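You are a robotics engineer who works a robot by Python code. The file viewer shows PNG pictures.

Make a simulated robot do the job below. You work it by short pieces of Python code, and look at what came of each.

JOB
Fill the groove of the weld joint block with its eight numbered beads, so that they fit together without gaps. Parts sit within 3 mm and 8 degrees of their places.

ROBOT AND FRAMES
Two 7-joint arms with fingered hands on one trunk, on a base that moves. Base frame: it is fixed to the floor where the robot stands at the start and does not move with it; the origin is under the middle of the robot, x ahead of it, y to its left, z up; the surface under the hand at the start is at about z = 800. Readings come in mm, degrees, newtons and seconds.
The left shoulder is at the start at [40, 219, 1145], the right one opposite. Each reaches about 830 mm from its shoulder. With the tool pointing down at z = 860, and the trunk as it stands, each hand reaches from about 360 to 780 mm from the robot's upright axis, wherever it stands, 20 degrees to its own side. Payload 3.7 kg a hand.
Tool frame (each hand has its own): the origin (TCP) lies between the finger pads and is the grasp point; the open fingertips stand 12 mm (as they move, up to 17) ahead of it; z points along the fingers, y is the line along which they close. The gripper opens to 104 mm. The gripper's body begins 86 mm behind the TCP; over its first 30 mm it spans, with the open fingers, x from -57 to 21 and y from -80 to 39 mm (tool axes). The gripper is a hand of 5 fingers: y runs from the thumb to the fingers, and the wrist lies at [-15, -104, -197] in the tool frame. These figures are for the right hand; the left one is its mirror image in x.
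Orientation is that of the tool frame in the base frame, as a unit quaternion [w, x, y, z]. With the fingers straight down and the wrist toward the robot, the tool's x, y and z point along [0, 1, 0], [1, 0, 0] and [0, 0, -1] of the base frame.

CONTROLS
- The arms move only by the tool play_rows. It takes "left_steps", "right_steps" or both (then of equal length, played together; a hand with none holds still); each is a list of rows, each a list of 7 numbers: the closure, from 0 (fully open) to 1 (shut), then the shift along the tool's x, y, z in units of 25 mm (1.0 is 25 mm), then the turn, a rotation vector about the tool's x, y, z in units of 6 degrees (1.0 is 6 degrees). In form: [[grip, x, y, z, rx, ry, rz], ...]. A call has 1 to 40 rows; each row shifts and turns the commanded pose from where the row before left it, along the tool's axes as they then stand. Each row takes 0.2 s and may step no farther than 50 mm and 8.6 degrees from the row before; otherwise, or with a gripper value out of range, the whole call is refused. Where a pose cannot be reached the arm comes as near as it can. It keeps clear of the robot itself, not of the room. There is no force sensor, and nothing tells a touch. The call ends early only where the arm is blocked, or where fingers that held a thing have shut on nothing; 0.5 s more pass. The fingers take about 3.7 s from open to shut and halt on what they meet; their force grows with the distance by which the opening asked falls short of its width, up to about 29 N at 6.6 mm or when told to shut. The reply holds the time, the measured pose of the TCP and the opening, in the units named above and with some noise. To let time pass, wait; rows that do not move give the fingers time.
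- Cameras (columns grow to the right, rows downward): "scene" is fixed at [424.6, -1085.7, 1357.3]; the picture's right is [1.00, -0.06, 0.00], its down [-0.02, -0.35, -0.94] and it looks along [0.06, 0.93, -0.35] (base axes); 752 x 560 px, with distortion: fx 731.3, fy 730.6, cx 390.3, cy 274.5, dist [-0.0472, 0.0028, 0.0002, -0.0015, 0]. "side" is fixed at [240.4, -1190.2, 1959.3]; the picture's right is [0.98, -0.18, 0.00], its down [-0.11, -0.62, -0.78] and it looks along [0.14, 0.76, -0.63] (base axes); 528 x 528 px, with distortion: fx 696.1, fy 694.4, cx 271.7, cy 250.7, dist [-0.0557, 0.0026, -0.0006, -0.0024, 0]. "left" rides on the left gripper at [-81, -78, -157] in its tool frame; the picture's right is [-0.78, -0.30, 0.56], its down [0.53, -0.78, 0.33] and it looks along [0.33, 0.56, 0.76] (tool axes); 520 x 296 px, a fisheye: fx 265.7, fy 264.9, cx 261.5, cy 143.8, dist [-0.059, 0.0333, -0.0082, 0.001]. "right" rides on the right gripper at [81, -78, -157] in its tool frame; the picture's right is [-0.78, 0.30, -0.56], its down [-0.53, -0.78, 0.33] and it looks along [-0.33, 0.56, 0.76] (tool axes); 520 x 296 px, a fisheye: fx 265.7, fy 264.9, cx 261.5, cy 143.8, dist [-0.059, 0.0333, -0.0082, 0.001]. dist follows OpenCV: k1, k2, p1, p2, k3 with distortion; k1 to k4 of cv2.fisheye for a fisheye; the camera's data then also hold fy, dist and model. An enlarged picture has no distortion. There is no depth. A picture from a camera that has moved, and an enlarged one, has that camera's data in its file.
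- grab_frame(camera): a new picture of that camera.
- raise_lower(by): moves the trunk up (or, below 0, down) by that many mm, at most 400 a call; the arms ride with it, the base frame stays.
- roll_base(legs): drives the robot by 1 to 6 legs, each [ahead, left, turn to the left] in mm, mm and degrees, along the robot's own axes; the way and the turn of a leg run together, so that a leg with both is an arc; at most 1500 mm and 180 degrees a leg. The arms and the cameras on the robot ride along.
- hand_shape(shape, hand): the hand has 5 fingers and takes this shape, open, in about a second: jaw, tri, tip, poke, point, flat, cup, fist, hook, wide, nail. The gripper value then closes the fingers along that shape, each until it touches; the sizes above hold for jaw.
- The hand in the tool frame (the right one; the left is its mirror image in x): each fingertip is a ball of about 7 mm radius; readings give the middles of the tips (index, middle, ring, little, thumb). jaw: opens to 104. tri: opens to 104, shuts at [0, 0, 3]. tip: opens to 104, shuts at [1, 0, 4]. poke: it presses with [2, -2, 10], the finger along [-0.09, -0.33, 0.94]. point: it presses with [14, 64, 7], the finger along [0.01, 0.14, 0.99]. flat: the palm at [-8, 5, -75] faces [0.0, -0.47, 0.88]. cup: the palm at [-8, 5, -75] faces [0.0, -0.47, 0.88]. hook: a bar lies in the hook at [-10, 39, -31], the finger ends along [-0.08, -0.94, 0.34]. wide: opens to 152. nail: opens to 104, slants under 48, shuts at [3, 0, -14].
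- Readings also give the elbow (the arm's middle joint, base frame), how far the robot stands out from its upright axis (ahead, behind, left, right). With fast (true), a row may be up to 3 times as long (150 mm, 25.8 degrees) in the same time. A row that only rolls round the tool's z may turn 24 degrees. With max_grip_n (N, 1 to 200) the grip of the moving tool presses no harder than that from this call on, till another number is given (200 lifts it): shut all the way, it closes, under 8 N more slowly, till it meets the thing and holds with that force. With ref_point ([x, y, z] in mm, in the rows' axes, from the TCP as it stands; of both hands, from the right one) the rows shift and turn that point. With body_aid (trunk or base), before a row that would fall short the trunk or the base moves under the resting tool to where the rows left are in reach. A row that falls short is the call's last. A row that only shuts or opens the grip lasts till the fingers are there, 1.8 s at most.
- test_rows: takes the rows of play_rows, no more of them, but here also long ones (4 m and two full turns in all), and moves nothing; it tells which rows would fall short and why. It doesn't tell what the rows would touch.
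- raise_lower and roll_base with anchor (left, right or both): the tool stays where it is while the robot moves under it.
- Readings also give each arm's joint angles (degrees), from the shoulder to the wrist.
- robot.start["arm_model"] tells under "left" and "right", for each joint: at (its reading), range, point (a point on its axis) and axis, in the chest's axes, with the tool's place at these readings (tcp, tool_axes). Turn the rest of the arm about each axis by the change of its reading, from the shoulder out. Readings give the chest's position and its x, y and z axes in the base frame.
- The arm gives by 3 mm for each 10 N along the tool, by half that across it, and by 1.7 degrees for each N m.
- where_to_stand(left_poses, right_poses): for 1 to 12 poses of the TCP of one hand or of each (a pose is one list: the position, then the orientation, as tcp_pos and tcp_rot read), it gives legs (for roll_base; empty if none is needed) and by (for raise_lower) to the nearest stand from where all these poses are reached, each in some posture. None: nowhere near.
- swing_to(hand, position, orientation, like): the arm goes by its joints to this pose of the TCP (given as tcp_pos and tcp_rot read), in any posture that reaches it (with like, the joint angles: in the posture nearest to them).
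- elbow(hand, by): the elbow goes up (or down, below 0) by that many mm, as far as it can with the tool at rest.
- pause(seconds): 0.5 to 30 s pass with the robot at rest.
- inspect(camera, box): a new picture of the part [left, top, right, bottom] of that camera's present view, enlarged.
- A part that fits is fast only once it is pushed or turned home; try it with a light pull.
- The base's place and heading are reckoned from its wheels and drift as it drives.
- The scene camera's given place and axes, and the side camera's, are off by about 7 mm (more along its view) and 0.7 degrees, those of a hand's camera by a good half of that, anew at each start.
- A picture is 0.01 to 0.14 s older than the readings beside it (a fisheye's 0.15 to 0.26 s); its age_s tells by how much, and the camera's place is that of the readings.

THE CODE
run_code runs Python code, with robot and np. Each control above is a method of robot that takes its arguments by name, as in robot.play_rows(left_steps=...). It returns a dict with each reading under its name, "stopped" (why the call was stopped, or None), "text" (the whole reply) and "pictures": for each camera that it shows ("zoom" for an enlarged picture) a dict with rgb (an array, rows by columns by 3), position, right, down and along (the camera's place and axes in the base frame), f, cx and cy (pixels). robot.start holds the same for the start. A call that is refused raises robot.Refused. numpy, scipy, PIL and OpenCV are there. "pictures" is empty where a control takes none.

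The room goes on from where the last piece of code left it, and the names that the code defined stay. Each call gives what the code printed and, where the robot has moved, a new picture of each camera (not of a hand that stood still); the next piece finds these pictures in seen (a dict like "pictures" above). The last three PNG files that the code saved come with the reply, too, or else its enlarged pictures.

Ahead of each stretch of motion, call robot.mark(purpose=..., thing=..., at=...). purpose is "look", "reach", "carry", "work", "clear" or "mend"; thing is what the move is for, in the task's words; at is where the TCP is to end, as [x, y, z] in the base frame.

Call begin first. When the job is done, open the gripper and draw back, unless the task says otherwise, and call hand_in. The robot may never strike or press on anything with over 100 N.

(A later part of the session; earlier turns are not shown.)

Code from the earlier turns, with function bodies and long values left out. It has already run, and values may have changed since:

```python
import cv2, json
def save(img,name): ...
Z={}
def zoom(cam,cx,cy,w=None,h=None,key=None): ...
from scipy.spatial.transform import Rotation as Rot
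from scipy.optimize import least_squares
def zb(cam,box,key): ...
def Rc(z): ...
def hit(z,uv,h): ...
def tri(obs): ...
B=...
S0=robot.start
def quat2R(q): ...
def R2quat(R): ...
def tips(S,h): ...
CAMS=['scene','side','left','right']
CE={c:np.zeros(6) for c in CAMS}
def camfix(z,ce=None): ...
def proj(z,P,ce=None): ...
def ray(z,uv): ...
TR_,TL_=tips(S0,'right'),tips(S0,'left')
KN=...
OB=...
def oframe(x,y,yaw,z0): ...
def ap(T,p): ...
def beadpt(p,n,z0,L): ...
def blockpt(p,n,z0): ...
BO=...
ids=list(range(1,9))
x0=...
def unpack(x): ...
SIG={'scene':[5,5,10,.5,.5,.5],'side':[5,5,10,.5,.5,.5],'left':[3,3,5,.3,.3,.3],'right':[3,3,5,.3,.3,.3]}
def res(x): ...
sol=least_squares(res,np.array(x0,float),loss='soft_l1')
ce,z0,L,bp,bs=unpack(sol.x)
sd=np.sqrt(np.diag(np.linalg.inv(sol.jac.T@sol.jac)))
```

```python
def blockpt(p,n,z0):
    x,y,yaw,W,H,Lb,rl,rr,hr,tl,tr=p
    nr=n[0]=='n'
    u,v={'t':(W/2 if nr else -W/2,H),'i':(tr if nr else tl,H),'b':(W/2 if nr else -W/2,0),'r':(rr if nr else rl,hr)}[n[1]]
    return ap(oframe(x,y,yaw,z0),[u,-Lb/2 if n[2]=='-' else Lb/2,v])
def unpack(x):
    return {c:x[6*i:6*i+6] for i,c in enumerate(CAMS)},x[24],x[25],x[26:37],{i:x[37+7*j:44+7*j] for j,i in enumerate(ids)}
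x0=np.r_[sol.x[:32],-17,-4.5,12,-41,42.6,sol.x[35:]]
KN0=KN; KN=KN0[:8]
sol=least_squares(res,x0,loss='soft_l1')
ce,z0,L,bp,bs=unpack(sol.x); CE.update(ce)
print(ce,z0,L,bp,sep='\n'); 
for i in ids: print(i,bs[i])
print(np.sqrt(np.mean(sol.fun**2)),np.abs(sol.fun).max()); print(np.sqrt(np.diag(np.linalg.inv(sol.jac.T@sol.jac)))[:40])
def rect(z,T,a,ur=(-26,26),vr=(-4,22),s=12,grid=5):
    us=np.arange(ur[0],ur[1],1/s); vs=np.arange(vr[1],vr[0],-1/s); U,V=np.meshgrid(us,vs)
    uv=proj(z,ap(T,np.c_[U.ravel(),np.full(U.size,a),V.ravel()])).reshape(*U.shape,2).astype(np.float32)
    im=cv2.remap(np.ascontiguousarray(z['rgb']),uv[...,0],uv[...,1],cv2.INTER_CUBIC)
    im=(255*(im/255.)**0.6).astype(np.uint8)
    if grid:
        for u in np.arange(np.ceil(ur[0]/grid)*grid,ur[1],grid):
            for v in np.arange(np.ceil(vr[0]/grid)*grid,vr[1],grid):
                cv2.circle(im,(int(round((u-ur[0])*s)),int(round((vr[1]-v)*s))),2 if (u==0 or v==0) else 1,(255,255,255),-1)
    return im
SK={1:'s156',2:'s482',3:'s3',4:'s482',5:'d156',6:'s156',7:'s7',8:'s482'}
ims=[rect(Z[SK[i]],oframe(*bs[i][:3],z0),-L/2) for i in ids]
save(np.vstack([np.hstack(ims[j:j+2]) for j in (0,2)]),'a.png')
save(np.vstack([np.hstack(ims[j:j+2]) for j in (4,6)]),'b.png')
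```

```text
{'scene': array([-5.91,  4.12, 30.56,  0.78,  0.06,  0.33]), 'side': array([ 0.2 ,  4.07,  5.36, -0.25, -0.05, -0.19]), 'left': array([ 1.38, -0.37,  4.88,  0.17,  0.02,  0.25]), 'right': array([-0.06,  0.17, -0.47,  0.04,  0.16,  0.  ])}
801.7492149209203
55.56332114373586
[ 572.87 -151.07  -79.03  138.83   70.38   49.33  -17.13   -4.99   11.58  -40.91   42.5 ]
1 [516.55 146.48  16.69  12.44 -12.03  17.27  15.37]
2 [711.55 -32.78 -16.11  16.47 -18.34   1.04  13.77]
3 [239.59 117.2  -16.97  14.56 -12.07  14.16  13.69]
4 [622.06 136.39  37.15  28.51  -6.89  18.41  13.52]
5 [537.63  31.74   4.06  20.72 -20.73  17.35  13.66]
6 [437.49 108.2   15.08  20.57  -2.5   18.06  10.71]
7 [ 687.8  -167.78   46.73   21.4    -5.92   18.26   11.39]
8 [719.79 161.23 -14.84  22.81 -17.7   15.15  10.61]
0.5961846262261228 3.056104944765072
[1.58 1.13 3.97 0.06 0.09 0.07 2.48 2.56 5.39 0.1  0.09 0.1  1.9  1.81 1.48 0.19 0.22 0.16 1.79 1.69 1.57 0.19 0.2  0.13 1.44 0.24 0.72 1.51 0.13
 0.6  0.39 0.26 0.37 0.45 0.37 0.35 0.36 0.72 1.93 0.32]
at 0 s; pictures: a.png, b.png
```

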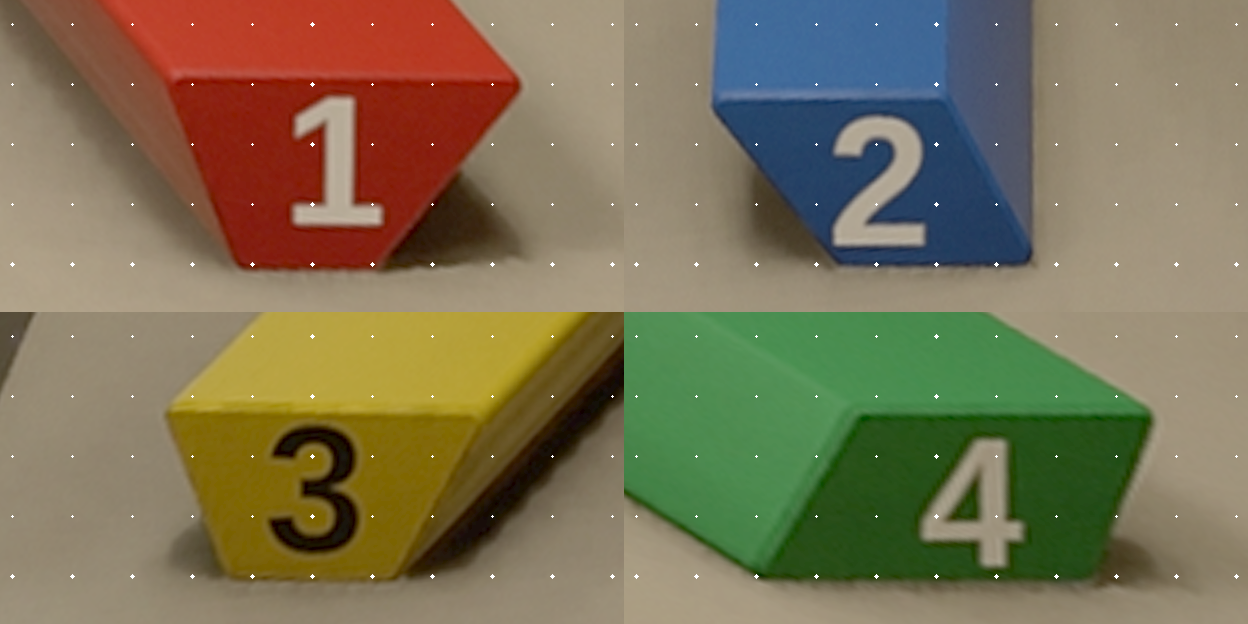

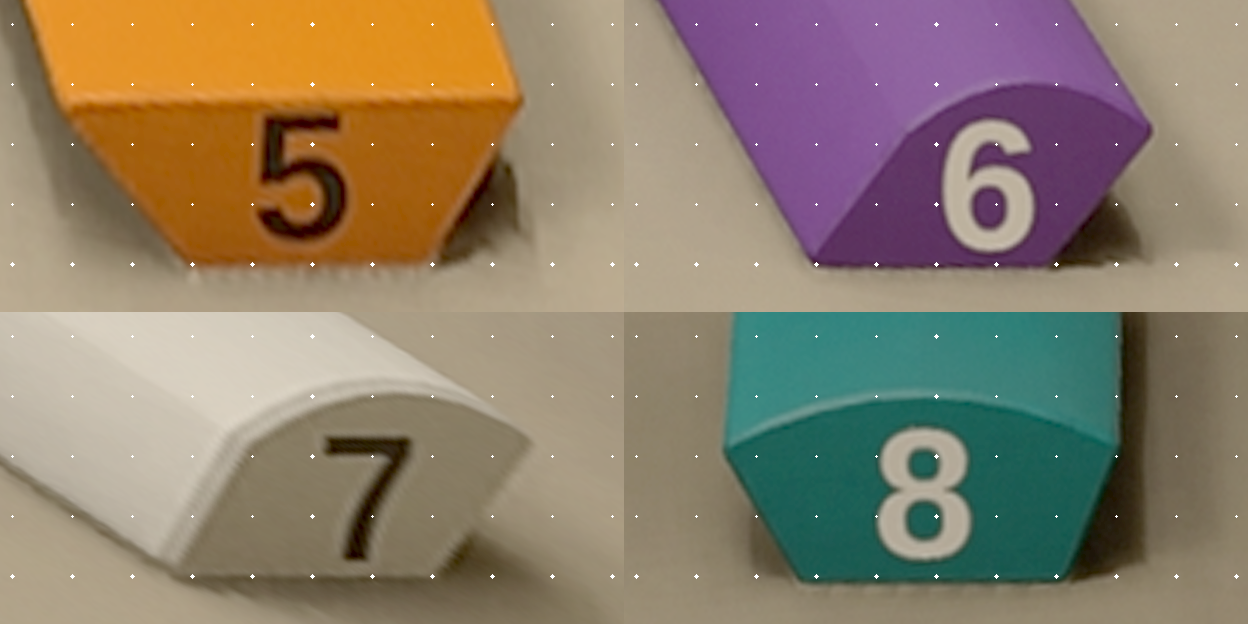

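```python
zb('side',[0,300,230,528],'dBase'); zb('scene',[360,100,560,250],'sLamp'); zb('side',[240,85,390,235],'dLamp')
```

```text
at 0 s; pictures: 025_zoom.png, 026_zoom.png, 027_zoom.png
```

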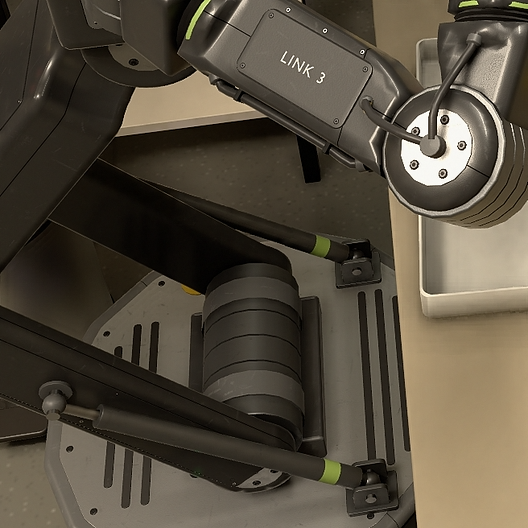

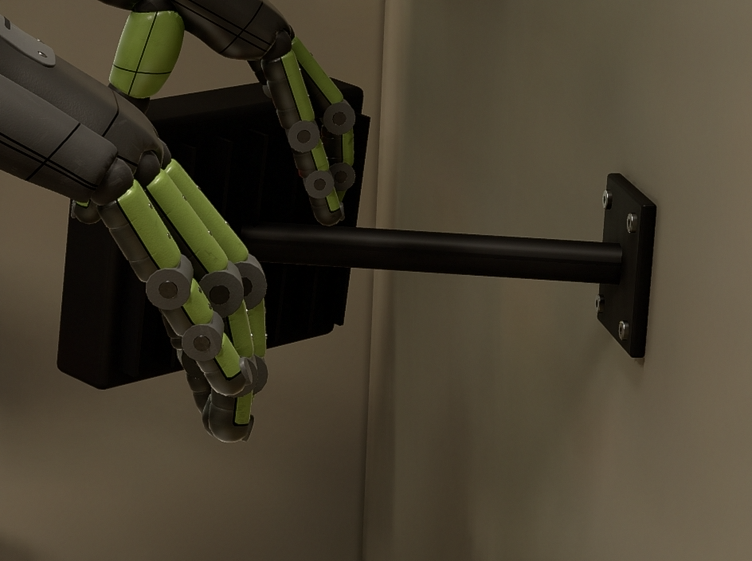

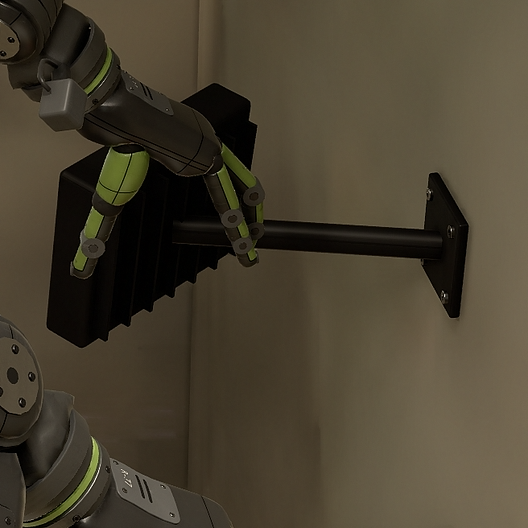

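```python
zb('scene',[0,200,483,560],'sBase'); zb('scene',[220,255,420,405],'sBox'); zb('side',[150,220,460,528],'dTab')
```

```text
at 0 s; pictures: 028_zoom.png, 029_zoom.png, 030_zoom.png
```

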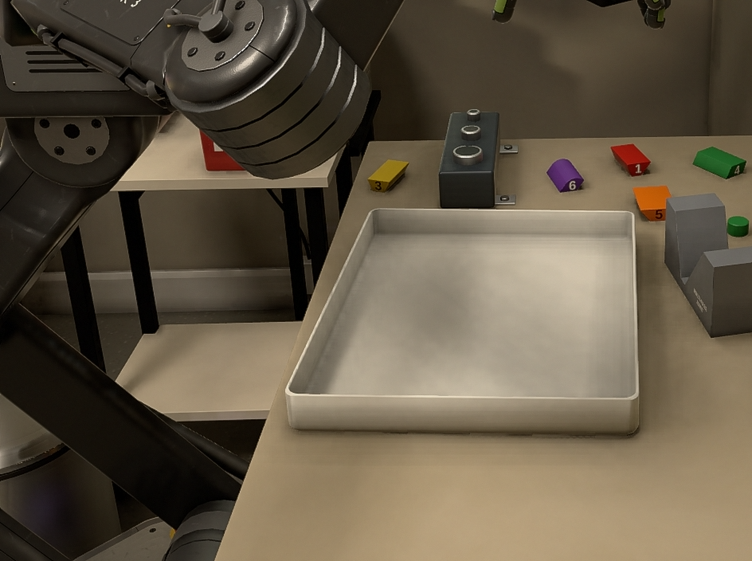

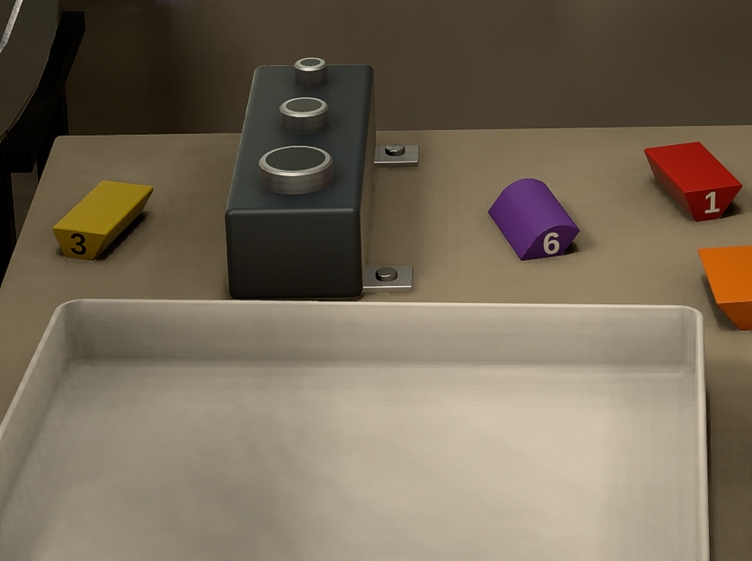

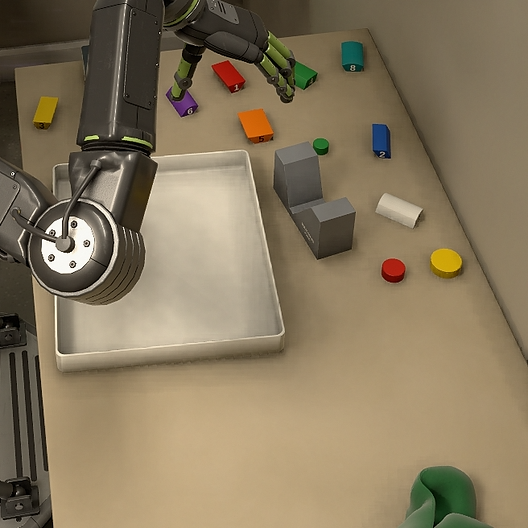

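```python
np.set_printoptions(precision=1,suppress=True,linewidth=150)
print('wall plate bolts',tri([('sLamp',(631,223)),('dLamp',(451,232))]),tri([('sLamp',(624,330)),('dLamp',(444,297))]),tri([('sLamp',(607,199)),('dLamp',(429,194))]))
print('plate corner',tri([('sLamp',(656,207)),('dLamp',(468,224))]))
print('lamp',tri([('sLamp',(103,389)),('dLamp',(82,347))]),tri([('sLamp',(58,370)),('dLamp',(47,326))]),tri([('sLamp',(370,117)),('dLamp',(257,125))]))
print('table corners',hit(Z['s482'],(550,74),z0),hit(Z['d482'],(370,31),z0),hit(Z['s3'],(284,158),z0),hit(Z['d3'],(131,113),z0),hit(Z['dTab'],(527,390),z0),hit(Z['dTab'],(52,527),z0),hit(Z['d7'],(527,395),z0))
print('tray',tri([('sBase',(638,397)),('dTab',(284,333))]),tri([('sBase',(287,393)),('dTab',(56,354))]),tri([('sBase',(634,211)),('dTab',(247,150))]))
p=hit(Z['sBox'],(229,297),z0);q=hit(Z['sBox'],(363,297),z0); print('box',p,q)
o,d=ray(Z['sBox'],(227,211)); t=o+d*(p[1]-o[1])/d[1]; print(t,hit(Z['sBox'],(255,66),t[2]),hit(Z['sBox'],(373,65),t[2]))
print('green',tri([('s482',(220,425)),('d482',(203,443))]),'red',tri([('s7',(314,523)),('d7',(250,456))]),'yellow',tri([('s7',(626,515)),('d7',(436,432))]))
o,d=ray(Z['sBase'],(71,131)); 
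for y in (-60,-90):
  for uv in [(71,131),(160,120),(110,190),(20,300),(215,500)]:
    o,d=ray(Z['sBase'],uv); print(y,uv,o+d*(y-o[1])/d[1])
print('hand cam L',tri([('dLamp',(62,105)),('dLamp',(62,105)),('dFl',(85,110))]) if 0 else '')
```

```text
wall plate bolts (array([ 761.9,  283.2, 1041.8]), [0.3, 0.3]) (array([762.2, 284.1, 985.8]), [0.2, 0.2]) (array([ 761.9,  339.1, 1042. ]), [0.1, 0.1])
plate corner (array([ 772. ,  276.5, 1051.3]), [0.0, 0.0])
lamp (array([496.2, 329.4, 944.4]), [0.2, 0.2]) (array([473.9, 358.8, 947. ]), [0.3, 0.3]) (array([ 646.1,  412.7, 1072.3]), [0.0, 0.0])
table corners [766.2 233.2 801.7] [766.3 235.2 801.7] [201.3 236.4 801.7] [200.1 237.8 801.7] [ 750.1 -459.4  801.7] [ 196.8 -527.6  801.7] [ 763.9 -243.9  801.7]
tray (array([ 485.9, -354.4,  835.7]), [0.4, 0.4]) (array([ 220.2, -333.5,  833.8]), [0.7, 0.7]) (array([507.6, -43.7, 837.2]), [0.5, 0.5])
box [303.8  46.6 801.7] [363.6  43.7 801.7]
[305.   46.6 843.9] [304.6 222.4 843.9] [363.6 221.1 843.9]
green (array([617.4, -29.4, 816. ]), [0.2, 0.2]) red (array([ 650.6, -262.9,  813.5]), [0.0, 0.0]) yellow (array([ 719.2, -265.6,  815.1]), [0.1, 0.1])
-60 (71, 131) [-24.6 -60.  941.6]
-60 (160, 120) [ 58.5 -60.  951.2]
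-60 (110, 190) [  1.6 -60.  879.9]
-60 (20, 300) [-104.1  -60.   761.7]
-60 (215, 500) [ 55.2 -60.  507.4]
-90 (71, 131) [-11.3 -90.  953.7]
-90 (160, 120) [ 69.4 -90.  963. ]
-90 (110, 190) [ 14.2 -90.  893.8]
-90 (20, 300) [-88.4 -90.  779.1]
-90 (215, 500) [ 66.2 -90.  532.5]
hand cam L
at 0 s; pictures: none, as the robot has not moved
```

```python
for h in (200,250,300,350):
    print(h,hit(Z['dBase'],(358,273),h),hit(Z['dBase'],(372,500),h),[hit(Z['dBase'],u,h)[:2] for u in [(161,283),(105,335),(70,448),(93,511),(393,264),(360,248),(50,452)]])
AM=S0['arm_model']
def fk(h,q,chest=None):
    m=AM[h]; R=np.eye(3); t=np.zeros(3); pts=[];axs=[]
    for i in range(7):
        p=np.array(m['point'][i]); a=np.array(m['axis'][i]); a=a/np.linalg.norm(a)
        pts.append(R@p+t); axs.append(R@a)
        Ri=Rot.from_rotvec(a*np.radians(q[i]-m['at'][i])).as_matrix()
        t=R@(p-Ri@p)+t; R=R@Ri
    c=np.zeros(3) if chest is None else np.array(chest)
    return R@np.array(m['tcp'])+t+c, R@np.array(m['tool_axes']).T, np.array(pts)+c, np.array(axs)
for h in ('left','right'):
    p,R,pts,ax=fk(h,S0[h+'_joint angles'],S0['chest position']); print(p,pts[[1,3,5]],np.linalg.norm(pts[1]-pts[3]),np.linalg.norm(pts[3]-pts[5]))
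def toolR(h,psi,roll):
    # psi: heading of tool y; roll: wrist leans toward the index side
    y=np.array([np.cos(np.radians(psi)),np.sin(np.radians(psi)),0]); z=np.array([0,0,-1.]); x=np.cross(y,z)
    R=np.c_[x,y,z]; return R@Rot.from_euler('y',-roll if h=='right' else roll,degrees=True).as_matrix()
print(toolR('right',0,30)@[-15,-104,-197],toolR('left',0,30)@[15,-104,-197])
TB=oframe(*bp[:3],z0)
TGT={1:(-11.06,11.58,0),2:(-0.45,27.4,1),3:(-16.3,27.4,0),4:(-15.0,41.2,1),5:(8.8,41.2,1),6:(19.9,55,0),7:(-1.2,55,0),8:(-23.4,55,1)}
PLAN={1:('right',15),2:('left',30),3:('right',0),4:('left',15),5:('left',15),6:('right',10),7:('right',40),8:('left',35)}
def rough(i,roll=None):
    h,r=PLAN[i]; r=r if roll is None else roll
    psi=bs[i][2]+90-180*TGT[i][2]
    return h,(np.r_[bs[i][:2],z0+15],toolR(h,psi,r)),(ap(TB,[TGT[i][0],0,TGT[i][1]+15]),toolR(h,bp[2]+90,r))
def P7(p): return [float(v) for v in p[0]]+R2quat(p[1])
for i in ids:
    h,a,b=rough(i); r=robot.where_to_stand(**{h+'_poses':[P7(a),P7(b)]}); print(i,r['text'])
r=robot.where_to_stand(left_poses=[P7(p) for i in (2,4,5,8) for p in rough(i)[1:]],right_poses=[P7(p) for i in (6,7) for p in rough(i)[1:]]+[P7(rough(3)[2])]); print(r['text'])
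```

```text
200 [126.3 200.4 200. ] [ 125.4 -138.8  200. ] [array([-137.8,  232.6]), array([-206.7,  160.6]), array([-237.5,   -1.2]), array([-203.1,  -92.3]), array([174.4, 206.9]), array([131.3, 242.7]), array([-261.3,   -2.4])]
250 [129.6 160.8 250. ] [ 128.7 -168.8  250. ] [array([-127. ,  192.1]), array([-193.9,  122.1]), array([-223.9,  -35.1]), array([-190.5, -123.6]), array([176.3, 167.1]), array([134.4, 201.9]), array([-247. ,  -36.2])]
300 [132.9 121.2 300. ] [ 132.  -198.7  300. ] [array([-116.2,  151.5]), array([-181.2,   83.6]), array([-210.2,  -69. ]), array([-177.8, -154.8]), array([178.2, 127.3]), array([137.5, 161. ]), array([-232.7,  -70. ])]
350 [136.1  81.6 350. ] [ 135.3 -228.7  350. ] [array([-105.4,  111. ]), array([-168.4,   45.1]), array([-196.6, -102.8]), array([-165.1, -186.1]), array([180.1,  87.5]), array([140.7, 120.2]), array([-218.3, -103.9])]
[ 541.7  261.2 1060.8] [[  39.2  218.7 1144.4]
 [ 268.4  425.5 1068.7]
 [ 436.4  276.2 1257.6]] 317.86539601064044 293.5507592533708
[ 444.5 -204.8 1096.4] [[  39.2 -219.5 1144.4]
 [ 260.3 -447.  1125.2]
 [ 339.3 -219.8 1293.3]] 317.82493619067907 293.4325472470207
[-104.    85.5  178.1] [-104.   -85.5  178.1]
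1 legs: [[0.0, 0.0, 15.0]]
by: -100.0
2 legs: [[150.0, -150.0, 0.0]]
by: 0.0
3 legs: []
by: 0.0
4 legs: [[150.0, -75.0, 0.0]]
by: 0.0
5 legs: [[150.0, -75.0, 0.0]]
by: 0.0
6 legs: []
by: 0.0
7 legs: [[150.0, -75.0, 0.0], [0.0, 0.0, 15.0]]
by: 0.0
8 legs: [[150.0, -75.0, 0.0]]
by: -100.0
legs: [[150.0, -75.0, 0.0]]
by: -100.0
at 0 s; pictures: scene, side
```

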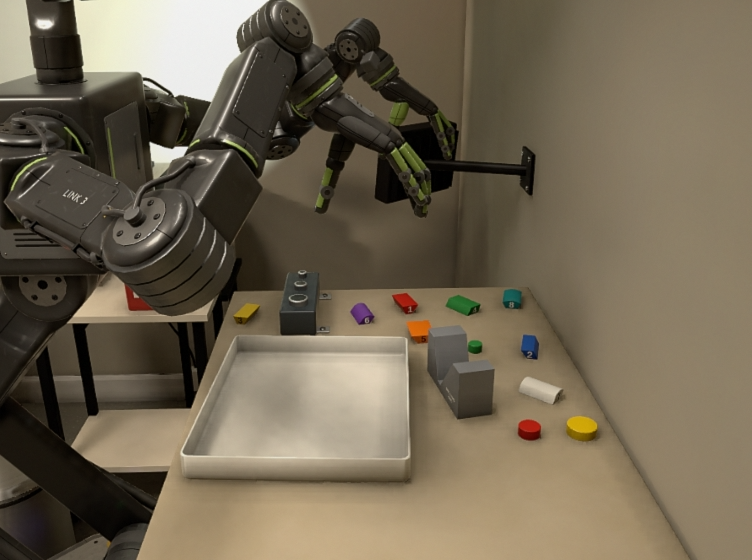

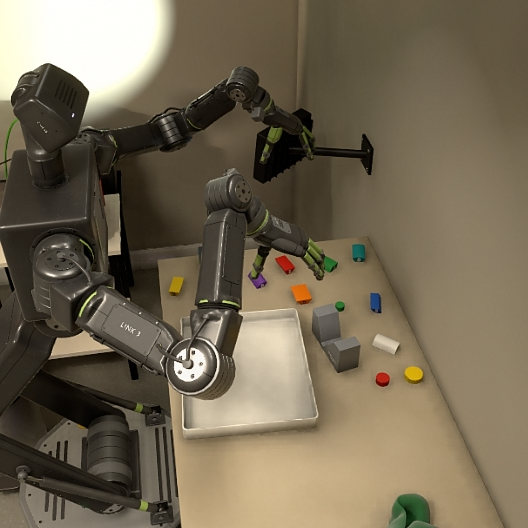

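```python
def swivel(h,pts):
    s,e,w=pts[1],pts[3],pts[5]; n=(w-s)/np.linalg.norm(w-s); v=(e-s)-n*((e-s)@n)
    d=np.array([0,0,-1.]); d=d-n*(d@n); d/=np.linalg.norm(d); o=np.cross(n,d)*(1 if h=='left' else -1)
    return np.degrees(np.arctan2(v@o,v@d))   # 0 = elbow down, 90 = outward, 180 = up
def ik(h,p,R,chest,sw,q0=None):
    q0=np.array(AM[h]['at'] if q0 is None else q0,float)
    def f(q):
        pp,RR,pts,_=fk(h,q,chest)
        return np.r_[pp-p,200*Rot.from_matrix(RR@R.T).as_rotvec(),((swivel(h,pts)-sw+180)%360-180)*0.5]
    s=least_squares(f,q0); return s.x,np.linalg.norm(s.fun[:6]),fk(h,s.x,chest)[2]
def ikpath(h,p,R,chest,sw,n=5):
    q=np.array(AM[h]['at']); p0,R0,pts,_=fk(h,q,chest); s0=swivel(h,pts); rv=Rot.from_matrix(R@R0.T).as_rotvec()
    for t in np.linspace(0,1,n+1)[1:]:
        q,e,pts=ik(h,p0+(p-p0)*t,Rot.from_rotvec(rv*t).as_matrix()@R0,chest,s0+(sw-s0)*t,q)
    return q,e,pts
np.set_printoptions(precision=0,suppress=True,linewidth=170)
print([swivel(h,fk(h,AM[h]['at'])[2]) for h in ('left','right')])
for i,ch in [(1,(2,0,1144)),(3,(2,0,1144))]+[(i,(140,-100,1144)) for i in (2,3,4,5,6,7,8)]:
    h,a,b=rough(i)
    for nm,p in (('pick',a),('put',b)):
        for sw in (60,110):
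            q,e,pts=ikpath(h,*p,ch,sw); print(i,h,nm,sw,q,round(e),'elbow',pts[3],'wrist',pts[5],round(np.linalg.norm(pts[5]-pts[1])))
```

```text
[np.float64(50.29542623361459), np.float64(63.03399307453271)]
1 right pick 60 [  64.   -2.  -70.   58.  -99.   60. -244.] 0 elbow [ 327. -192. 1012.] wrist [ 512.   36. 1011.] 553
1 right pick 110 [  87.   -2. -114.   58.  -49.   36. -253.] 0 elbow [ 355. -188. 1118.] wrist [ 512.   36. 1011.] 553
1 right put 60 [  53.   27.  -61.   93. -157.   81. -142.] 0 elbow [ 278. -349.  980.] wrist [ 461. -124. 1023.] 449
1 right put 110 [  92.   28. -116.   93. -134.   60. -110.] 0 elbow [ 327. -354. 1147.] wrist [ 461. -124. 1023.] 449
3 right pick 60 [  52.   12.  -88.  124. -145.   73. -146.] 0 elbow [ 288. -267.  952.] wrist [ 223.   13. 1014.] 324
3 right pick 110 [  93.    1. -121.  124. -147.   46. -103.] 0 elbow [ 357. -210. 1151.] wrist [ 223.   13. 1014.] 324
3 right put 60 [  53.   32.  -56.   94. -143.   73. -141.] 0 elbow [ 268. -375.  988.] wrist [ 470. -170. 1041.] 446
3 right put 110 [  95.   35. -116.   94. -125.   46. -111.] 0 elbow [ 310. -386. 1159.] wrist [ 470. -170. 1041.] 446
2 left pick 60 [ 53.  28. -57.  76.  86. -58. -87.] 0 elbow [415. 255. 983.] wrist [658.  91. 995.] 504
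2 left pick 110 [  87.   31. -115.   76.  138.  -28. -104.] 0 elbow [ 459.  265. 1122.] wrist [658.  91. 995.] 504
2 left put 60 [  60.  -12.  -81.   78.   16. -123.   70.] 0 elbow [445.  35. 995.] wrist [ 487. -255. 1022.] 500
2 left put 110 [  90.  -16. -114.   78.   65. -102.   96.] 0 elbow [ 478.   15. 1138.] wrist [ 486. -255. 1022.] 500
3 right pick 60 [  52.  -17. -105.  116. -156.   84. -122.] 0 elbow [ 408. -208.  957.] wrist [ 223.   13. 1014.] 360
3 right pick 110 [  93.  -32. -117.  116. -143.   61.  -83.] 0 elbow [ 437. -135. 1150.] wrist [ 223.   13. 1014.] 360
3 right put 60 [  51.   27.  -68.  119. -155.   92. -116.] 0 elbow [ 408. -446.  966.] wrist [ 470. -170. 1041.] 344
3 right put 110 [  96.   24. -118.  119. -138.   67.  -79.] 0 elbow [ 473. -434. 1169.] wrist [ 470. -170. 1041.] 344
4 left pick 60 [ 26.  50. -31. 110.  55. -63. -22.] 0 elbow [287. 354. 960.] wrist [ 530.  198. 1011.] 385
4 left pick 110 [  94.   60. -122.  110.   58.  -27.   11.] 0 elbow [ 350.  386. 1147.] wrist [ 530.  198. 1011.] 385
4 left put 60 [  60.   -1.  -78.   96.   21. -119.   80.] 0 elbow [455.  94. 991.] wrist [ 474. -192. 1052.] 440
4 left put 110 [  95.   -4. -112.   96.   63.  -93.  109.] 0 elbow [ 492.   78. 1166.] wrist [ 474. -192. 1052.] 440
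5 left pick 60 [ 28.  47. -41. 119.  67. -66. -42.] 0 elbow [297. 343. 953.] wrist [ 494.  133. 1011.] 344
5 left pick 110 [  94.   54. -123.  119.   75.  -23.  -22.] 0 elbow [ 378.  365. 1149.] wrist [ 494.  133. 1011.] 344
5 left put 60 [  61.   -5.  -78.   90.   21. -118.   80.] 0 elbow [455.  72. 997.] wrist [ 479. -215. 1052.] 460
5 left put 110 [  95.   -8. -112.   90.   64.  -93.  108.] 0 elbow [ 489.   56. 1163.] wrist [ 479. -215. 1052.] 460
6 right pick 60 [  57.   -2.  -83.   96. -123.   62. -196.] 0 elbow [ 443. -288.  973.] wrist [ 446.    2. 1014.] 439
6 right pick 110 [  91.   -8. -116.   96. -107.   27. -173.] 0 elbow [ 489. -257. 1143.] wrist [ 446.    2. 1014.] 439
6 right put 60 [  53.   27.  -66.  121. -155.  102. -123.] 0 elbow [ 417. -445.  978.] wrist [ 470. -171. 1069.] 337
6 right put 110 [ 100.   26. -116.  121. -133.   75.  -87.] 0 elbow [ 468. -440. 1186.] wrist [ 470. -171. 1069.] 337
7 right pick 60 [  55.   27.  -56.   66.  -75.   73. -310.] 0 elbow [ 420. -450.  986.] wrist [ 685. -323.  977.] 534
7 right pick 110 [  83.   30. -113.   66.  -23.   52. -330.] 0 elbow [ 459. -461. 1105.] wrist [ 685. -323.  977.] 534
7 right put 60 [  56.    8.  -79.  107. -175.  124. -136.] 0 elbow [ 443. -344.  971.] wrist [ 448.  -57. 1032.] 393
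7 right put 110 [  94.    3. -116.  107. -129.  103.  -96.] 0 elbow [ 495. -317. 1160.] wrist [ 448.  -57. 1032.] 393
8 left pick 60 [  45.   43.  -40.   69.   99.  -67. -114.] 0 elbow [358. 328. 987.] wrist [649. 288. 987.] 525
8 left pick 110 [  83.   50. -111.   69.  152.  -43. -135.] 0 elbow [ 392.  352. 1113.] wrist [649. 288. 987.] 525
8 left put 60 [  61.  -11.  -79.   81.   15. -130.   65.] 0 elbow [ 450.   42. 1001.] wrist [ 485. -247. 1042.] 489
8 left put 110 [  93.  -14. -112.   81.   67. -107.   94.] 0 elbow [ 481.   25. 1151.] wrist [ 485. -247. 1042.] 489
at 0 s; pictures: none, as the robot has not moved
```

```python
zb('scene',[215,0,405,140],'sW')
QH={'left':np.array([67.7,42.7,-35,101.6,52,-102,34]),'right':np.array([81.4,48.4,-47,121.2,67.5,-108.6,57.9])}
def ikpath(h,p,R,chest,sw,n=4,q=None):
    q=QH[h].copy() if q is None else np.array(q,float); p0,R0,pts,_=fk(h,q,chest); s0=swivel(h,pts); rv=Rot.from_matrix(R@R0.T).as_rotvec()
    for t in np.linspace(0,1,n+1)[1:]:
        q,e,pts=ik(h,p0+(p-p0)*t,Rot.from_rotvec(rv*t).as_matrix()@R0,chest,s0+(sw-s0)*t,q)
    return q,e,pts
# lamp as points
la=np.array([496,327.]); ld=np.array([np.cos(.56),np.sin(.56)]); ln=np.array([-ld[1],ld[0]])
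LAMP=np.array([[*(la+ld*s+ln*t),z] for s in np.linspace(0,180,19) for t in (-8 ,0,20,40) for z in np.linspace(942,1088,16) if not(t<0 and s<15)]+[[x,311+(765-x)*0.30,1014] for x in np.linspace(570,765,30)]+[[762,y,z] for y in np.linspace(276,346,6) for z in np.linspace(976,1051,6)])
LR=np.zeros(len(LAMP)); LR[-66:-36]=8
def segd(P,a,b):
    d=b-a; t=np.clip((P-a)@d/(d@d),0,1); return np.linalg.norm(P-a-np.outer(t,d),axis=1)
def clear(h,q,chest):
    p,R,pts,ax=fk(h,q,chest); m=1 if h=='right' else -1
    T=lambda v:p+R@(np.array(v)*[m,1,1])
    caps={'fore':(pts[3],pts[5],42),'elb':(pts[3]-ax[3]*35,pts[3]+ax[3]*35,60),'wr':(pts[5]-ax[5]*25,pts[5]+ax[5]*25,38),'neck':(pts[5],T([-15,-50,-125]),40),'palm':(T([-35,-40,-115]),T([-40,30,-70]),22),'cam':(T([85,-85,-168]),T([84,-84,-166]),26)}
    out={}
    for k,(a,b,r) in caps.items():
        out[k+'/lamp']=(segd(LAMP,a,b)-LR).min()-r; out[k+'/wall']=766-max(a[0],b[0])-r; out[k+'/tab']=min(a[2],b[2])-r-802
    k=min(out,key=out.get); return k,round(out[k])
PLAN.update({8:('left',42),7:('right',35),2:('left',28),4:('left',0),5:('left',0)})
for ch in [(125,-180,1144),(140,-200,1184)]:
  print('---',ch)
  for i in (2,4,5,6,7,8):
    h,a,b=rough(i)
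    for nm,p in (('pick',a),('put',b)):
        for sw in (60,100):
            q,e,pts=ikpath(h,*p,ch,sw); print(i,h,nm,sw,q,round(e),'elbow',pts[3],round(np.linalg.norm(pts[5]-pts[1])),clear(h,q,ch))
```

```text
--- (125, -180, 1144)
2 left pick 60 [ 54.  33. -52.  69.  93. -65. -98.] 0 elbow [392. 198. 992.] 525 ('palm/wall', 38)
2 left pick 100 [  79.   38. -101.   69.  132.  -44. -109.] 0 elbow [ 419.  219. 1093.] 525 ('palm/wall', 38)
2 left put 60 [  58.    3.  -77.   93.   15. -123.   68.] 0 elbow [435.  37. 981.] 448 ('elb/tab', 89)
2 left put 100 [  86.    2. -108.   93.   54. -106.   95.] 0 elbow [ 479.   31. 1115.] 448 ('palm/tab', 101)
4 left pick 60 [ 31.  52. -26.  87.  81. -70. -41.] 0 elbow [284. 283. 981.] 469 ('fore/lamp', 41)
4 left pick 100 [ 76.  65. -96.  87. 112. -42. -45.] 0 elbow [ 308.  319. 1108.] 469 ('fore/lamp', 26)
4 left put 60 [  55.   21.  -70.  115.   23. -106.   82.] 0 elbow [414. 137. 976.] 363 ('elb/tab', 85)
4 left put 100 [  89.   22. -107.  115.   46.  -86.  111.] 0 elbow [ 464.  141. 1136.] 363 ('palm/tab', 104)
5 left pick 60 [ 31.  49. -33. 102.  87. -80. -55.] 0 elbow [288. 271. 968.] 416 ('palm/tab', 63)
5 left pick 100 [  79.   62. -101.  102.  115.  -48.  -61.] 0 elbow [ 328.  309. 1111.] 416 ('palm/tab', 63)
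5 left put 60 [  56.   17.  -72.  111.   23. -107.   84.] 0 elbow [423. 115. 979.] 379 ('elb/tab', 88)
5 left put 100 [  89.   18. -107.  111.   48.  -87.  111.] 0 elbow [ 470.  117. 1136.] 379 ('palm/tab', 104)
6 right pick 60 [ 59. -17. -84.  75.  60. -58. -21.] 0 elbow [ 420. -289.  994.] 509 ('palm/tab', 69)
6 right pick 100 [  83.  -19. -109.   75.   84.  -34.  -10.] 0 elbow [ 453. -277. 1104.] 509 ('palm/tab', 69)
6 right put 60 [  59.   13.  -72.  108.   24. -103.   61.] 0 elbow [ 434. -451.  988.] 390 ('elb/tab', 96)
6 right put 100 [  91.   14. -105.  108.   48.  -83.   88.] 0 elbow [ 475. -455. 1143.] 390 ('palm/tab', 124)
7 right pick 60 [  61.   14.  -62.   54.  103.  -71. -124.] 0 elbow [ 441. -460. 1004.] 562 ('wr/wall', 24)
7 right pick 100 [  79.   16. -103.   54.  144.  -56. -136.] 0 elbow [ 466. -470. 1082.] 562 ('wr/wall', 29)
7 right put 60 [  60.   -4.  -80.   93.   10. -118.   49.] 0 elbow [ 436. -359.  989.] 449 ('elb/tab', 97)
7 right put 100 [  87.   -5. -107.   93.   47. -104.   77.] 0 elbow [ 476. -351. 1125.] 449 ('palm/tab', 128)
8 left pick 60 [  46.   46.  -36.   55.  107.  -70. -134.] 0 elbow [339. 257. 996.] 559 ('fore/lamp', 8)
8 left pick 100 [  70.   54.  -91.   55.  149.  -55. -147.] 0 elbow [ 355.  282. 1075.] 559 ('fore/lamp', -3)
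8 left put 60 [  59.   -0.  -78.   89.    9. -132.   55.] 0 elbow [437.  19. 986.] 462 ('elb/tab', 94)
8 left put 100 [  86.   -1. -107.   89.   54. -117.   85.] 0 elbow [ 478.   13. 1116.] 462 ('cam/tab', 111)
--- (140, -200, 1184)
2 left pick 60 [  48.   34.  -49.   69.   93.  -63. -103.] 0 elbow [ 387.  185. 1014.] 526 ('palm/wall', 38)
2 left pick 100 [  74.   40.  -99.   69.  132.  -42. -114.] 0 elbow [ 422.  209. 1112.] 526 ('palm/wall', 38)
2 left put 60 [  54.    7.  -80.   96.   13. -120.   70.] 0 elbow [ 435.   40. 1000.] 438 ('palm/tab', 101)
2 left put 100 [  82.    4. -112.   96.   50. -104.   99.] 0 elbow [ 491.   25. 1133.] 438 ('palm/tab', 101)
4 left pick 60 [ 24.  51. -22.  85.  81. -68. -48.] 0 elbow [ 279.  260. 1005.] 478 ('fore/lamp', 48)
4 left pick 100 [ 65.  67. -88.  85. 112. -40. -52.] 0 elbow [ 309.  302. 1125.] 478 ('fore/lamp', 32)
4 left put 60 [  49.   26.  -72.  117.   18. -102.   83.] 0 elbow [403. 140. 996.] 353 ('palm/tab', 104)
4 left put 100 [  85.   25. -111.  117.   39.  -85.  114.] 0 elbow [ 472.  135. 1152.] 353 ('palm/tab', 104)
5 left pick 60 [ 22.  49. -28. 100.  85. -78. -61.] 0 elbow [276. 251. 991.] 422 ('palm/tab', 63)
5 left pick 100 [ 69.  64. -96. 100. 113. -47. -67.] 0 elbow [ 325.  295. 1127.] 422 ('palm/tab', 63)
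5 left put 60 [  51.   22.  -74.  114.   18. -103.   85.] 0 elbow [416. 118. 999.] 368 ('palm/tab', 104)
5 left put 100 [  85.   20. -111.  114.   41.  -85.  115.] 0 elbow [ 480.  112. 1152.] 368 ('palm/tab', 104)
6 right pick 60 [ 56. -20. -88.  68.  58. -53. -22.] 0 elbow [ 418. -290. 1022.] 528 ('palm/tab', 69)
6 right pick 100 [  78.  -24. -113.   68.   83.  -31.  -11.] 0 elbow [ 451. -271. 1120.] 528 ('palm/tab', 69)
6 right put 60 [  56.   10.  -77.  106.   20. -100.   65.] 0 elbow [ 441. -458. 1011.] 401 ('elb/tab', 120)
6 right put 100 [  86.    9. -109.  106.   44.  -83.   93.] 0 elbow [ 493. -449. 1160.] 401 ('palm/tab', 124)
7 right pick 60 [  58.   12.  -64.   53.  102.  -67. -126.] 0 elbow [ 449. -468. 1026.] 564 ('wr/wall', 25)
7 right pick 100 [  75.   14. -104.   53.  144.  -52. -137.] 0 elbow [ 479. -476. 1100.] 564 ('fore/wall', 29)
7 right put 60 [  56.   -7.  -84.   88.    8. -116.   53.] 0 elbow [ 440. -363. 1014.] 465 ('elb/tab', 123)
7 right put 100 [  83.  -10. -111.   88.   45. -102.   80.] 0 elbow [ 483. -345. 1141.] 465 ('palm/tab', 128)
8 left pick 60 [  42.   45.  -33.   50.  108.  -71. -141.] 0 elbow [ 347.  234. 1023.] 570 ('fore/lamp', 18)
8 left pick 100 [  63.   53.  -86.   50.  150.  -58. -153.] 0 elbow [ 364.  260. 1092.] 570 ('fore/lamp', 8)
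8 left put 60 [  55.    4.  -80.   93.    8. -130.   59.] 0 elbow [ 439.   22. 1004.] 450 ('cam/tab', 111)
8 left put 100 [  82.    1. -111.   93.   52. -115.   90.] 0 elbow [ 491.    7. 1134.] 450 ('cam/tab', 111)
at 0 s; pictures: 041_zoom.png
```

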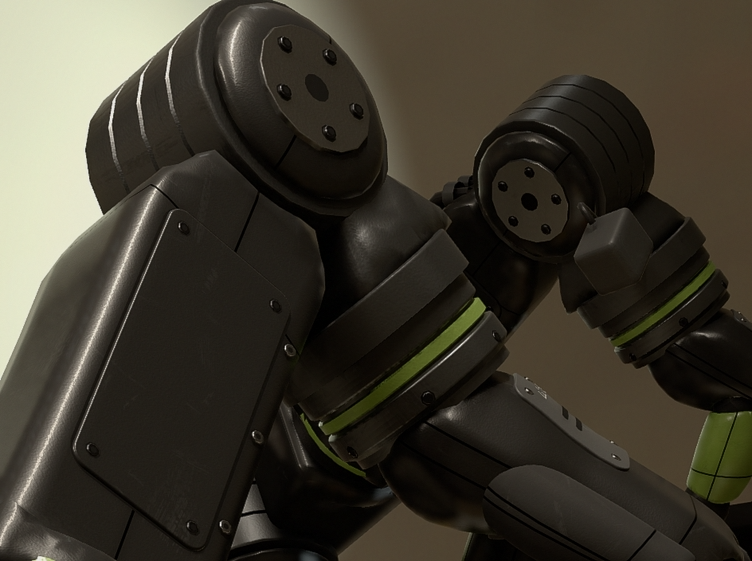

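```python
robot.mark(purpose='reach',thing='bead 1',at=[517,146,816])
S=robot.hand_shape(shape='tip',hand='right'); print(S['text'])
zoom('scene',372,165,w=160,key='sF2'); zoom('side',288,245,key='dF2')
h,a,b=rough(1); ch=S['chest position']
for sw in (60,85):
    q,e,pts=ikpath(h,a[0]+[0,0,110],a[1],ch,sw); q0=np.array(S['right_joint angles']); print(q)
    for t in np.linspace(0,1,9):
        p,R,pts,_=fk(h,q0+(q-q0)*t,ch); print(p,pts[5],clear(h,q0+(q-q0)*t,ch))
```

```text
clock: 0.9
left_tcp_pos: [544.5, 261.1, 1057.8]
left_tcp_rot: [-0.001, 0.708, 0.706, -0.001]
left_width: 103.5
left_shape: jaw
left_fingertips: [[-5.5, 58.0, 3.3], [11.1, 58.8, 3.7], [28.8, 60.2, -0.3], [43.2, 56.6, -18.1], [0.3, -58.9, 2.6]]
left_joint angles: [67.7, 42.6, -35.0, 101.5, 52.0, -102.0, 34.1]
left_elbow: [269.0, 425.9, 1068.9]
right_tcp_pos: [446.8, -204.2, 1095.3]
right_tcp_rot: [0.0, 0.707, 0.707, 0.0]
right_width: 103.6
right_shape: tip
right_fingertips: [[-0.1, 57.5, 3.0], [-8.5, -3.7, -41.7], [-25.1, -7.9, -50.3], [-36.1, -9.3, -55.9], [-0.6, -58.5, 1.9]]
right_joint angles: [81.4, 48.3, -47.0, 121.1, -112.5, 108.7, -122.1]
right_elbow: [261.1, -447.0, 1125.6]
trunk travel left (down, up): [-382.0, 90.0]
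robot x, y, heading: [-1.8, -1.4, -0.0]
stands out: [621.0, 355.0, 505.0, 522.0]
chest position: [1.6, -0.3, 1143.7]
chest axes: [[1.0, 0.0, -0.0021], [0.0, 1.0, -0.0001], [0.0021, 0.0001, 1.0]]
[ 73.  -1. -65.  64.  83. -69. -55.]
[ 445. -205. 1096.] [ 340. -220. 1293.] ('elb/tab', 235)
[ 406.  -65. 1106.] [ 377. -199. 1283.] ('elb/tab', 226)
[ 366.   30. 1189.] [ 412. -174. 1268.] ('elb/tab', 216)
[ 391.   67. 1299.] [ 443. -145. 1249.] ('elb/tab', 207)
[ 494.   68. 1357.] [ 468. -112. 1227.] ('cam/wall', 172)
[ 619.   69. 1310.] [ 488.  -77. 1202.] ('cam/wall', 153)
[ 685.   89. 1173.] [ 502.  -40. 1175.] ('palm/wall', 139)
[ 643.  123. 1019.] [ 510.   -2. 1148.] ('palm/wall', 143)
[517. 146. 927.] [ 512.   36. 1121.] ('palm/lamp', 127)
[ 85.   2. -87.  64. 104. -56. -56.]
[ 445. -205. 1096.] [ 340. -220. 1293.] ('elb/tab', 235)
[ 394.  -69. 1096.] [ 378. -194. 1281.] ('elb/tab', 231)
[ 345.   26. 1168.] [ 413. -165. 1263.] ('elb/tab', 228)
[ 365.   76. 1270.] [ 442. -132. 1242.] ('elb/tab', 226)
[ 465.  100. 1325.] [ 466.  -97. 1219.] ('cam/wall', 177)
[ 587.  117. 1281.] [ 484.  -62. 1194.] ('cam/wall', 162)
[ 653.  133. 1155.] [ 498.  -28. 1168.] ('palm/wall', 173)
[ 623.  144. 1013.] [ 506.    5. 1144.] ('palm/lamp', 154)
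[517. 146. 927.] [ 512.   36. 1121.] ('palm/lamp', 127)
at 1 s; pictures: scene, side, 043_zoom.png, 044_zoom.png
```

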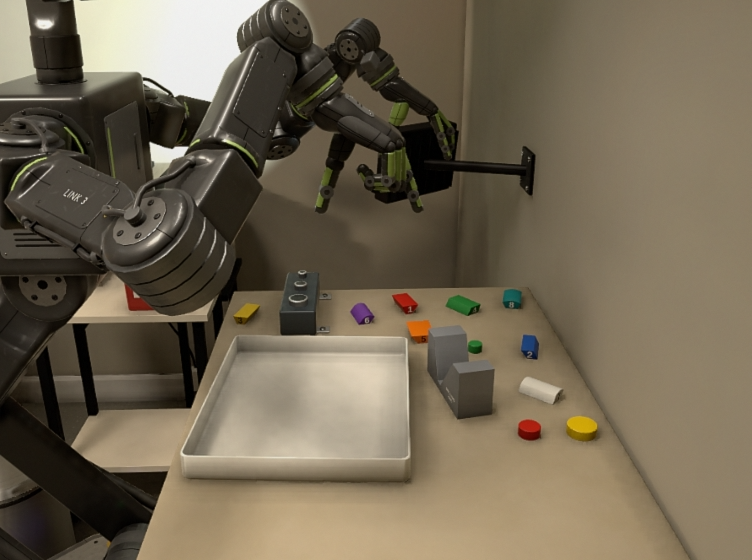

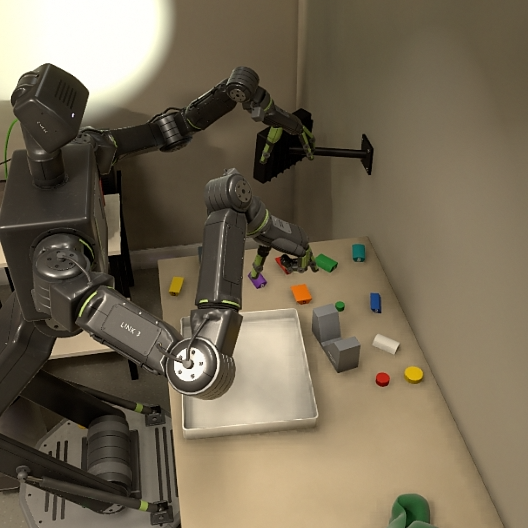

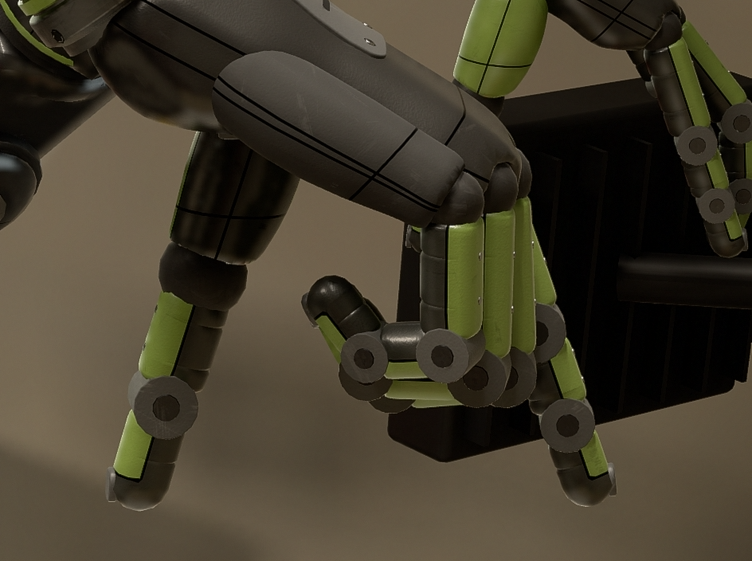

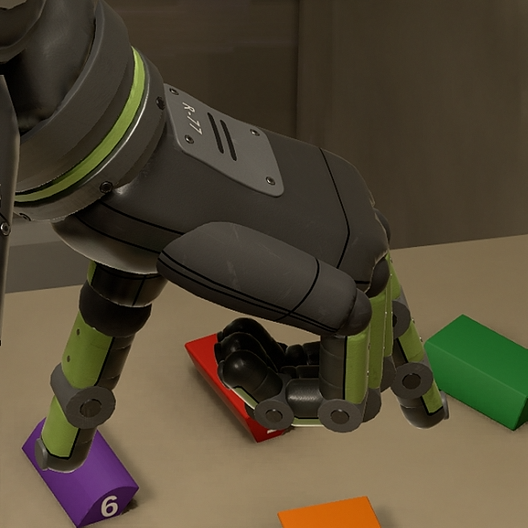

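```python
T2=tips(S,'right'); KN=KN+[('sF2',T2[4],(139,483)),('sF2',T2[0],(586,480)),('dF2',T2[4],(63,448)),('dF2',T2[0],(424,406))]
print([(proj(Z[k],P)[0]-uv) for k,P,uv in KN[-4:]])
PLAN[1]=('right',13)
h,a,b=rough(1)
hov=a[0]+[1.5,0.5,80]
q,e,pts=ikpath(h,hov,a[1],ch,70); print(q)
robot.mark(purpose='reach',thing='bead 1',at=[518,147,818])
try:
    S=robot.swing_to(hand='right',position=[float(v) for v in hov],orientation=R2quat(a[1]),like=[float(v) for v in q]); print(S['text'])
except robot.Refused as ex: print('refused',ex)
```

```text
[array([ 3., -2.]), array([ 1., -0.]), array([3., 0.]), array([-0.,  0.])]
[ 76.  -0. -75.  60.  92. -63. -58.]
clock: 6.8
left_tcp_pos: [545.3, 263.4, 1057.9]
left_tcp_rot: [0.0, 0.708, 0.706, -0.002]
left_width: 103.5
left_shape: jaw
left_fingertips: [[-5.5, 58.0, 3.3], [11.1, 58.8, 3.7], [28.8, 60.2, -0.3], [43.2, 56.6, -18.1], [0.3, -58.9, 2.6]]
left_joint angles: [67.8, 42.6, -35.0, 101.7, 51.9, -102.2, 34.2]
left_elbow: [270.7, 423.5, 1070.0]
right_tcp_pos: [517.1, 147.4, 896.9]
right_tcp_rot: [0.111, -0.147, 0.983, 0.02]
right_width: 103.9
right_shape: tip
right_fingertips: [[0.0, 58.2, 1.5], [-8.4, -3.9, -47.1], [-25.4, -6.9, -54.4], [-36.8, -10.2, -62.2], [0.0, -60.3, 1.6]]
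right_joint angles: [76.0, 0.7, -75.8, 62.1, 92.9, -62.3, -57.1]
right_elbow: [350.9, -206.7, 1072.2]
trunk travel left (down, up): [-382.0, 90.0]
robot x, y, heading: [-1.8, -1.4, -0.0]
stands out: [621.0, 355.0, 507.0, 275.0]
chest position: [2.0, 2.0, 1144.0]
chest axes: [[1.0, 0.0, -0.0028], [0.0, 1.0, -0.0016], [0.0028, 0.0016, 1.0]]
at 7 s; pictures: scene, right, side
```

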